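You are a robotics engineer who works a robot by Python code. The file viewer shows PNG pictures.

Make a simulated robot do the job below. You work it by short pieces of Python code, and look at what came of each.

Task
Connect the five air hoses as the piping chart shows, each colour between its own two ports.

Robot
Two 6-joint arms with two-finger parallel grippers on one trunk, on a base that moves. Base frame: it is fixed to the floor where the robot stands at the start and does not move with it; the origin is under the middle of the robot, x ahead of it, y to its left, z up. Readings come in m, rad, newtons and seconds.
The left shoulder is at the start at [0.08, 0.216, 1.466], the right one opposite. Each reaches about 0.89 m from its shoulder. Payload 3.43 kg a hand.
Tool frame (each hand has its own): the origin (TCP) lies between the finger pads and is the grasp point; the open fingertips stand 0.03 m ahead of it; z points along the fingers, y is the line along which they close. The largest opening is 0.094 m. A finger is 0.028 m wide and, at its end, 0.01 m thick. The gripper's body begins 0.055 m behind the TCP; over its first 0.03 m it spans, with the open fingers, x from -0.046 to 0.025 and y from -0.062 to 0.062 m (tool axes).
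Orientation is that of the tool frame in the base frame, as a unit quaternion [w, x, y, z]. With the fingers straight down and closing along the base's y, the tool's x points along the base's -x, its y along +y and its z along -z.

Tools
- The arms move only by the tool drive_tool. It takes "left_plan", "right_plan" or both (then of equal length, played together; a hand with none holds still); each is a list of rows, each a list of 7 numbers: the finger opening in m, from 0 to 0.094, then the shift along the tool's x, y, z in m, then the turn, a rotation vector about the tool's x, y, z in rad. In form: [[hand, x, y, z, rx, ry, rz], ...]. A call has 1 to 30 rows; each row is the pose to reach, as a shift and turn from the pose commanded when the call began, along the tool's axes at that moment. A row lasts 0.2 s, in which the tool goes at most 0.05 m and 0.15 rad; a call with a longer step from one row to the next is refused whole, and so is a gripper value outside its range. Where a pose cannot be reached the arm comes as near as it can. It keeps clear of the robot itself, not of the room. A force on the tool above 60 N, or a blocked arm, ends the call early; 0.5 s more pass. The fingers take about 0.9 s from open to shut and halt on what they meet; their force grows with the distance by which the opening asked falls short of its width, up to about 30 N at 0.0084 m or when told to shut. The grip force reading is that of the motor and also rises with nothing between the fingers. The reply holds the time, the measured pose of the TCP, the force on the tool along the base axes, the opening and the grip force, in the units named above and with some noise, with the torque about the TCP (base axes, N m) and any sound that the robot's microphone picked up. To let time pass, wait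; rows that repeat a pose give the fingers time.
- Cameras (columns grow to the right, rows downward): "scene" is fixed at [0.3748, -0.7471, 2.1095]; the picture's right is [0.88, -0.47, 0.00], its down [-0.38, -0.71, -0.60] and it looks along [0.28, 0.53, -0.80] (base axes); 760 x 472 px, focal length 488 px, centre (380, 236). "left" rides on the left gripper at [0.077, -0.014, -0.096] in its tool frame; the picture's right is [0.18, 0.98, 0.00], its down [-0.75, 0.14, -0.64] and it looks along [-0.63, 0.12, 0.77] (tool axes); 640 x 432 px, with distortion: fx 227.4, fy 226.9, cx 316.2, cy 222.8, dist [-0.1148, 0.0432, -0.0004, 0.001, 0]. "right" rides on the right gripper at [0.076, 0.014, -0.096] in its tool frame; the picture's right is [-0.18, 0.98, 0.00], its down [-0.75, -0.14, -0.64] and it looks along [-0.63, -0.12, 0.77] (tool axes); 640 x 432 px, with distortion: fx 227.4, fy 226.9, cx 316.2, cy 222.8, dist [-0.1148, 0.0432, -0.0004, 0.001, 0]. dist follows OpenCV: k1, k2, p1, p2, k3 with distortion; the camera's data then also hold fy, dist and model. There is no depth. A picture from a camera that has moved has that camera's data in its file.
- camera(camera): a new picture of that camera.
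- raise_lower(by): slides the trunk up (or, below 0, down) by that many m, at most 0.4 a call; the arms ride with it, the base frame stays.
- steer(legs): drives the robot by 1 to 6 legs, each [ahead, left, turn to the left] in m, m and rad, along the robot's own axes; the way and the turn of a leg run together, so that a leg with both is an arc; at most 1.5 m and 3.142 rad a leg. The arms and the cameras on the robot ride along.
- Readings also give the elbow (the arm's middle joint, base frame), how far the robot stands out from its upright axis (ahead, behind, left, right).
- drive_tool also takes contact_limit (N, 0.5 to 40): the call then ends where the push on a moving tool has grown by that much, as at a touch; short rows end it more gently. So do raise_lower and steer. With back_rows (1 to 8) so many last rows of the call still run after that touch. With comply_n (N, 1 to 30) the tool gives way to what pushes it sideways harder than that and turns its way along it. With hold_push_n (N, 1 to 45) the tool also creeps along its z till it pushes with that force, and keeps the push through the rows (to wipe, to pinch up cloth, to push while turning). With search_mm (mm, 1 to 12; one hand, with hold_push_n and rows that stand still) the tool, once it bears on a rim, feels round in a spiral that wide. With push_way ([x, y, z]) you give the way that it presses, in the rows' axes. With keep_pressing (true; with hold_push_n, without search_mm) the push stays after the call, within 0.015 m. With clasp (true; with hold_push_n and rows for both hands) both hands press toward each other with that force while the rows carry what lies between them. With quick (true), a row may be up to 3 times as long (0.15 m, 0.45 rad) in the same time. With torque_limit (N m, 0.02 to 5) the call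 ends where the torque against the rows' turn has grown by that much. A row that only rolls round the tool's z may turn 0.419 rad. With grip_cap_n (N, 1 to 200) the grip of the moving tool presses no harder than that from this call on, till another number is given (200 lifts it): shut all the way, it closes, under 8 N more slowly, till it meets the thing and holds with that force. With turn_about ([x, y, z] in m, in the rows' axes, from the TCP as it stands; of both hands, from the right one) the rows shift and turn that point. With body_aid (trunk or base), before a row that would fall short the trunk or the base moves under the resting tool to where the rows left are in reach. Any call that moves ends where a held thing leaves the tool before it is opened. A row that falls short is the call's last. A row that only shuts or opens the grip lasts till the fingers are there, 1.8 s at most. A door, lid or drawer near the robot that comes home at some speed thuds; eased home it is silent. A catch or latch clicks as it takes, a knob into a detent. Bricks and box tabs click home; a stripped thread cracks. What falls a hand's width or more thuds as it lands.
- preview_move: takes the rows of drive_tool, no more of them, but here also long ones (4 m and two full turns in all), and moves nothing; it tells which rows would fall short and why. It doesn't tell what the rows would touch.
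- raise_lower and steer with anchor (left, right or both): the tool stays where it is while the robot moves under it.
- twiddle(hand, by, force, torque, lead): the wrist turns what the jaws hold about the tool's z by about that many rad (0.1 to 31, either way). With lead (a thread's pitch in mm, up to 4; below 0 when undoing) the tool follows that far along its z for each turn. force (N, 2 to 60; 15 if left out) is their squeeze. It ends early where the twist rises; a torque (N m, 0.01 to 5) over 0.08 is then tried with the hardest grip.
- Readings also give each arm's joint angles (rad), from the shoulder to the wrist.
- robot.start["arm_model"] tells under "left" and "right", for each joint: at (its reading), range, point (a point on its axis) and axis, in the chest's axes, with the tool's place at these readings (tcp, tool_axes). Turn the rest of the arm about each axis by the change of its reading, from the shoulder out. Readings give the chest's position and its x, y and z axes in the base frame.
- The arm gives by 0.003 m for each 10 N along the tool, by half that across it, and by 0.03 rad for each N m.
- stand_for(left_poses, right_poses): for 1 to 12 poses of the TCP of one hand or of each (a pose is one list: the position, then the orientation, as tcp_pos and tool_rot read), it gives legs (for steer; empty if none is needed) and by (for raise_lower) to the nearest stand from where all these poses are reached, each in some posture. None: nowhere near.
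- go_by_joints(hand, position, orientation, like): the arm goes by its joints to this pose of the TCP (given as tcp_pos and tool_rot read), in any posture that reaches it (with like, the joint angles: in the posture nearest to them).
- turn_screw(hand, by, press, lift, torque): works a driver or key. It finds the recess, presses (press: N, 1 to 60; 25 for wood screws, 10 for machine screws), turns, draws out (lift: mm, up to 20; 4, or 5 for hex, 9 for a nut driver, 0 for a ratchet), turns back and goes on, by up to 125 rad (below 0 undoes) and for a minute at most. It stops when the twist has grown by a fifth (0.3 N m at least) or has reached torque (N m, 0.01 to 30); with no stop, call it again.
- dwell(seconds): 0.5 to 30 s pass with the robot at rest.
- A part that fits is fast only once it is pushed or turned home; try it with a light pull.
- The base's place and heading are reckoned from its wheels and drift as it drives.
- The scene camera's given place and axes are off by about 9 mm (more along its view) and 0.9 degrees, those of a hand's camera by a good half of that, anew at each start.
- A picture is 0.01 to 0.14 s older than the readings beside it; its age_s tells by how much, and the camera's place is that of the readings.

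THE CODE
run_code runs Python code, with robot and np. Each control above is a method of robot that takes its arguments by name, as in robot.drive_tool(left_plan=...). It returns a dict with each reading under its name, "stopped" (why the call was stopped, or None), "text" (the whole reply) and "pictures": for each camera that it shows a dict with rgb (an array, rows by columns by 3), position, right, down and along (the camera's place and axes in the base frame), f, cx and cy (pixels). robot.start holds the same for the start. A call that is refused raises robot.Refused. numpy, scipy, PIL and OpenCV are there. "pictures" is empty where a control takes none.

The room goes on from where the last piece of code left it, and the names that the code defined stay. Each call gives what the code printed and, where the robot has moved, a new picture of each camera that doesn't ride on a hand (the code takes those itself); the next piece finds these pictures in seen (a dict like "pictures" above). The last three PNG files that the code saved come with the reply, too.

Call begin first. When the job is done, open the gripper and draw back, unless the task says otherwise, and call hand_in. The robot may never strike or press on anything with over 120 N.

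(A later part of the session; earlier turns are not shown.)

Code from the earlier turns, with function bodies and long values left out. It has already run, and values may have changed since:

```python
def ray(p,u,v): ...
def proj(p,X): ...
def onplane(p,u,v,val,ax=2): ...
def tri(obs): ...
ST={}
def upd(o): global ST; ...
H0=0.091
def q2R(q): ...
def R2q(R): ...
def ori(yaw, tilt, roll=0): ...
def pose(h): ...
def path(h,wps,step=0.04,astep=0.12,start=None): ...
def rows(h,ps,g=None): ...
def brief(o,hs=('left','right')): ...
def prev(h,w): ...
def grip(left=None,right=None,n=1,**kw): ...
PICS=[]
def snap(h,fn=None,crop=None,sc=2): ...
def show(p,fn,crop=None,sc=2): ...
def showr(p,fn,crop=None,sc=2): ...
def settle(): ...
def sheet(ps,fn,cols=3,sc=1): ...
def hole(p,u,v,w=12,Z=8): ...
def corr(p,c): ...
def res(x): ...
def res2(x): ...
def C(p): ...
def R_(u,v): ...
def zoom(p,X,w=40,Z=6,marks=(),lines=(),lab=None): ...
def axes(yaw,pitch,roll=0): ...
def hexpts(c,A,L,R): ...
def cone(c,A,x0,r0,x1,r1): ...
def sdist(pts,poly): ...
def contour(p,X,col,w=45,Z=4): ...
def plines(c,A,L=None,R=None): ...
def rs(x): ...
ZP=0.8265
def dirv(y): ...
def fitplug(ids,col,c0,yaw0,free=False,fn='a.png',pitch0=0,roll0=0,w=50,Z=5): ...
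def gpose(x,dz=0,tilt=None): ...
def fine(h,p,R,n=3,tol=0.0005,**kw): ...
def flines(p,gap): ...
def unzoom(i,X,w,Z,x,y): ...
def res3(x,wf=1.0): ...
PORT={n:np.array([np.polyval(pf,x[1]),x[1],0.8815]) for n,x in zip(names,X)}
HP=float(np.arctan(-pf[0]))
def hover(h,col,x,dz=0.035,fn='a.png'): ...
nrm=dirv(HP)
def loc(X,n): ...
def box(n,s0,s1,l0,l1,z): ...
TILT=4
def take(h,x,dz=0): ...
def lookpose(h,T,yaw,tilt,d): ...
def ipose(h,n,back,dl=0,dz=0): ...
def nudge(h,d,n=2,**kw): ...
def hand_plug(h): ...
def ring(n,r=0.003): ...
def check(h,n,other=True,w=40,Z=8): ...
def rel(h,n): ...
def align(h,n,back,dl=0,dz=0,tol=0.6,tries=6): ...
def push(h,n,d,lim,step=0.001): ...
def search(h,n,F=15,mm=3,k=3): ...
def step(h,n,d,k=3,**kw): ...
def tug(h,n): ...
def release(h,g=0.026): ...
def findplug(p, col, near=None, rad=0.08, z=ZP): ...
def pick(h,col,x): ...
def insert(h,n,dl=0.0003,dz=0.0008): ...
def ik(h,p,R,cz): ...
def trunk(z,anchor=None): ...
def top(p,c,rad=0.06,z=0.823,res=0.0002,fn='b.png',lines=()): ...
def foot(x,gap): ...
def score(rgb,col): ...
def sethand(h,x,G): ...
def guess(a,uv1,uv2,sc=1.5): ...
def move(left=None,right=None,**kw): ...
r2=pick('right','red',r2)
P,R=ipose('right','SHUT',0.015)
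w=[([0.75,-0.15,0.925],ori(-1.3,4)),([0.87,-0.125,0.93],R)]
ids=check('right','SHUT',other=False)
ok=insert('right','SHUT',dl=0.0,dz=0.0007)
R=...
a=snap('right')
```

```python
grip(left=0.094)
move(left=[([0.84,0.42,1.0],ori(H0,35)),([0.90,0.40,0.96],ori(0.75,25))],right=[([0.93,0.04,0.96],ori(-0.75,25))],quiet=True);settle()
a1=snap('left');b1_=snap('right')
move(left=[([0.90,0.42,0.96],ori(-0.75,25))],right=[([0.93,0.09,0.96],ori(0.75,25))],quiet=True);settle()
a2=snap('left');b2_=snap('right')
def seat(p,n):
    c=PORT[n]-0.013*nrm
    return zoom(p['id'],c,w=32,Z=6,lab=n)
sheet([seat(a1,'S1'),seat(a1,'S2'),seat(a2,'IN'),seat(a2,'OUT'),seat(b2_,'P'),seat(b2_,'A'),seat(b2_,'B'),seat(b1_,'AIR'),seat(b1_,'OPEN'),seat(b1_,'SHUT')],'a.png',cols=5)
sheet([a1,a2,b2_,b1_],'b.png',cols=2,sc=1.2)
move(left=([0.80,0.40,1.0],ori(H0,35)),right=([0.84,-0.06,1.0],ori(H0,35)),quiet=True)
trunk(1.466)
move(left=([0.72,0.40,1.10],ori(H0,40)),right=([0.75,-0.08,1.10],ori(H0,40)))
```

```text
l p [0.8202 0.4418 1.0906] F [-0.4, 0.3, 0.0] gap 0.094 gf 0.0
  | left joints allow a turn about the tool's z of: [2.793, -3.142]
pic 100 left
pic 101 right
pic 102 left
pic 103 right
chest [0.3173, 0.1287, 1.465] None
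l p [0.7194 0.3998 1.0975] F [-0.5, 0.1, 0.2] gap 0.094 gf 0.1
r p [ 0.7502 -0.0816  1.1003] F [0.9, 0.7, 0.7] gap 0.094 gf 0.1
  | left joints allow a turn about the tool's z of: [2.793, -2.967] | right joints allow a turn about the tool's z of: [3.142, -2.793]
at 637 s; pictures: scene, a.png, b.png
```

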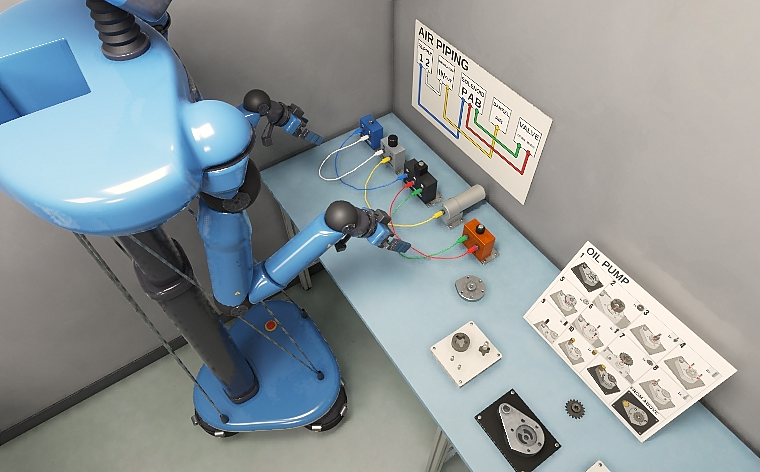

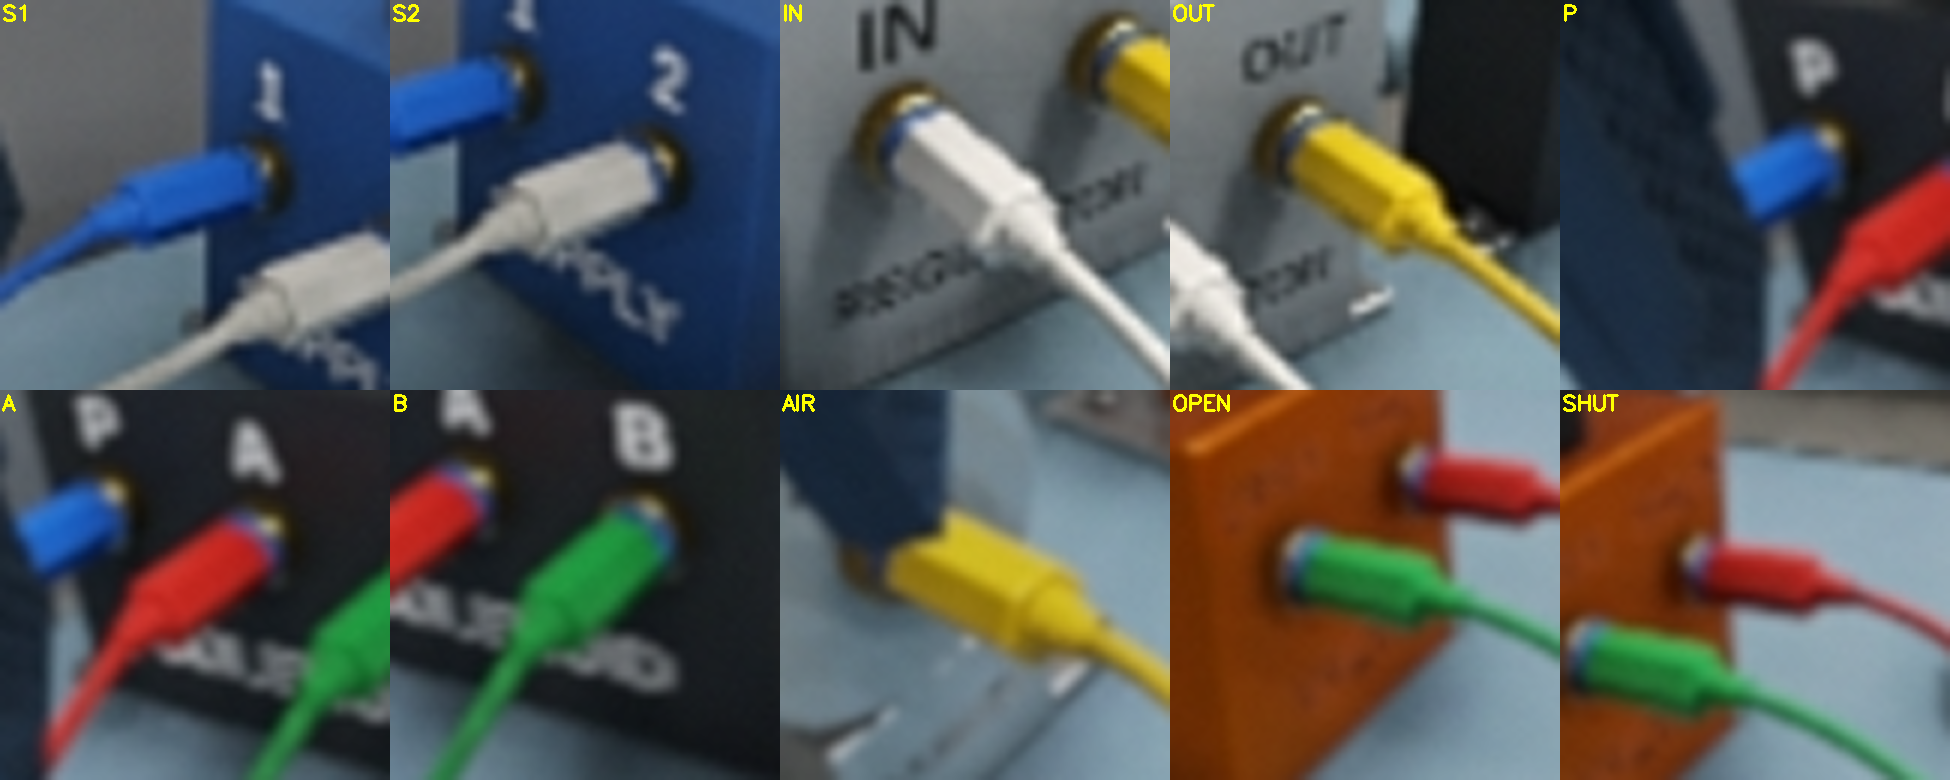

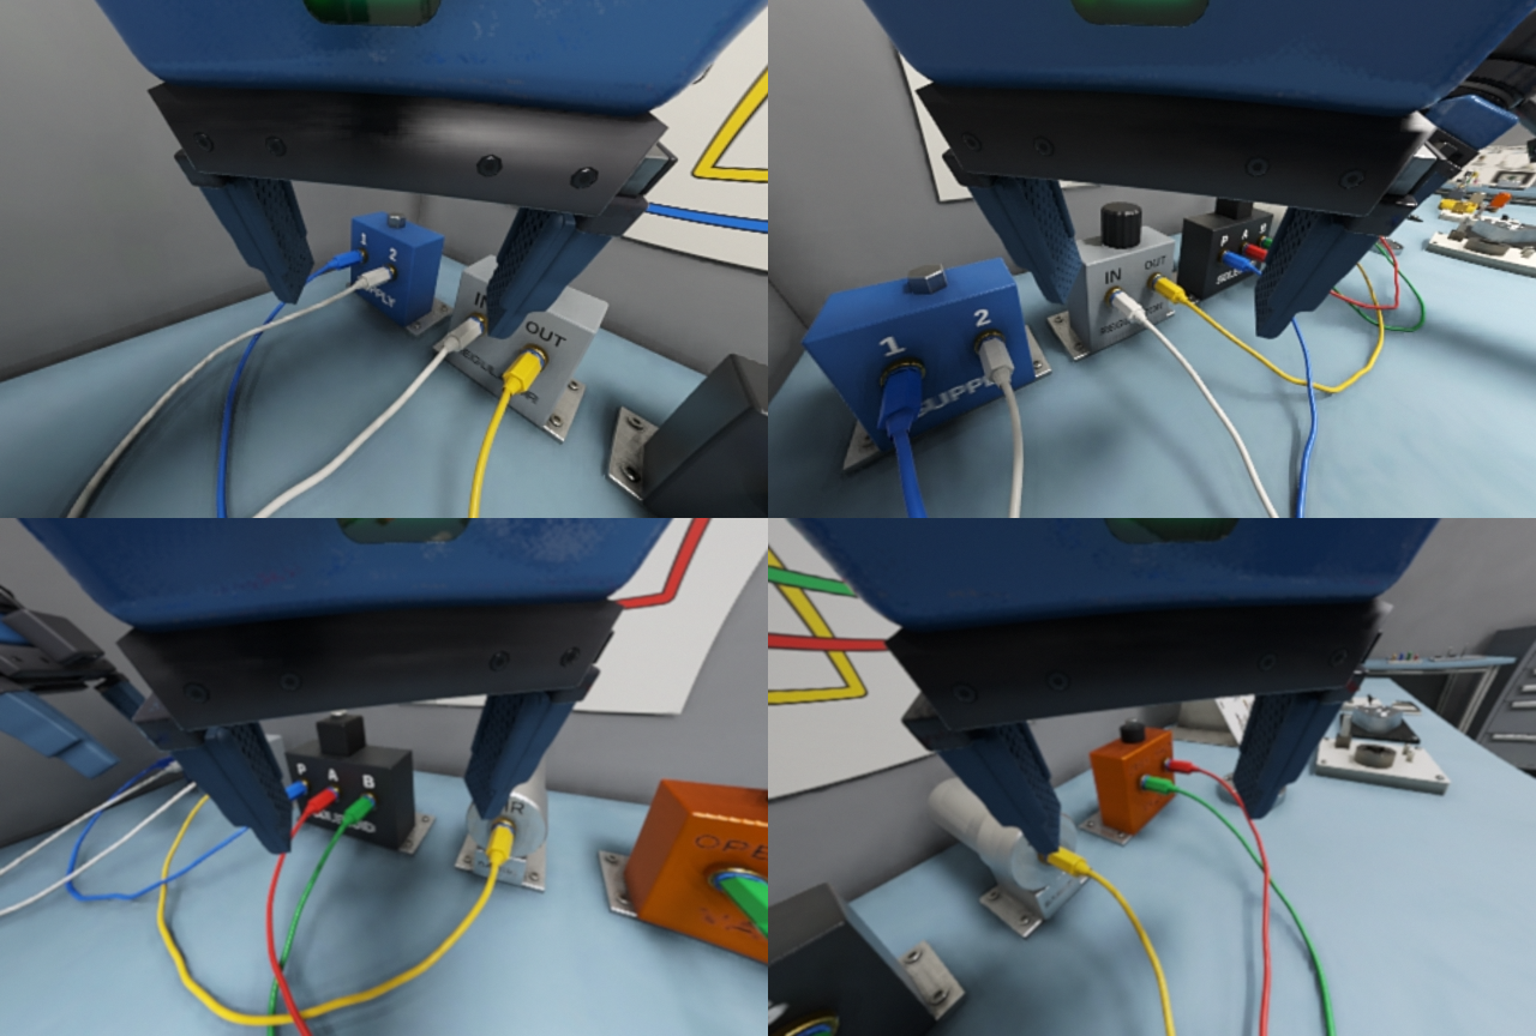

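Request:
hand_in()

```text
Handed in.
```

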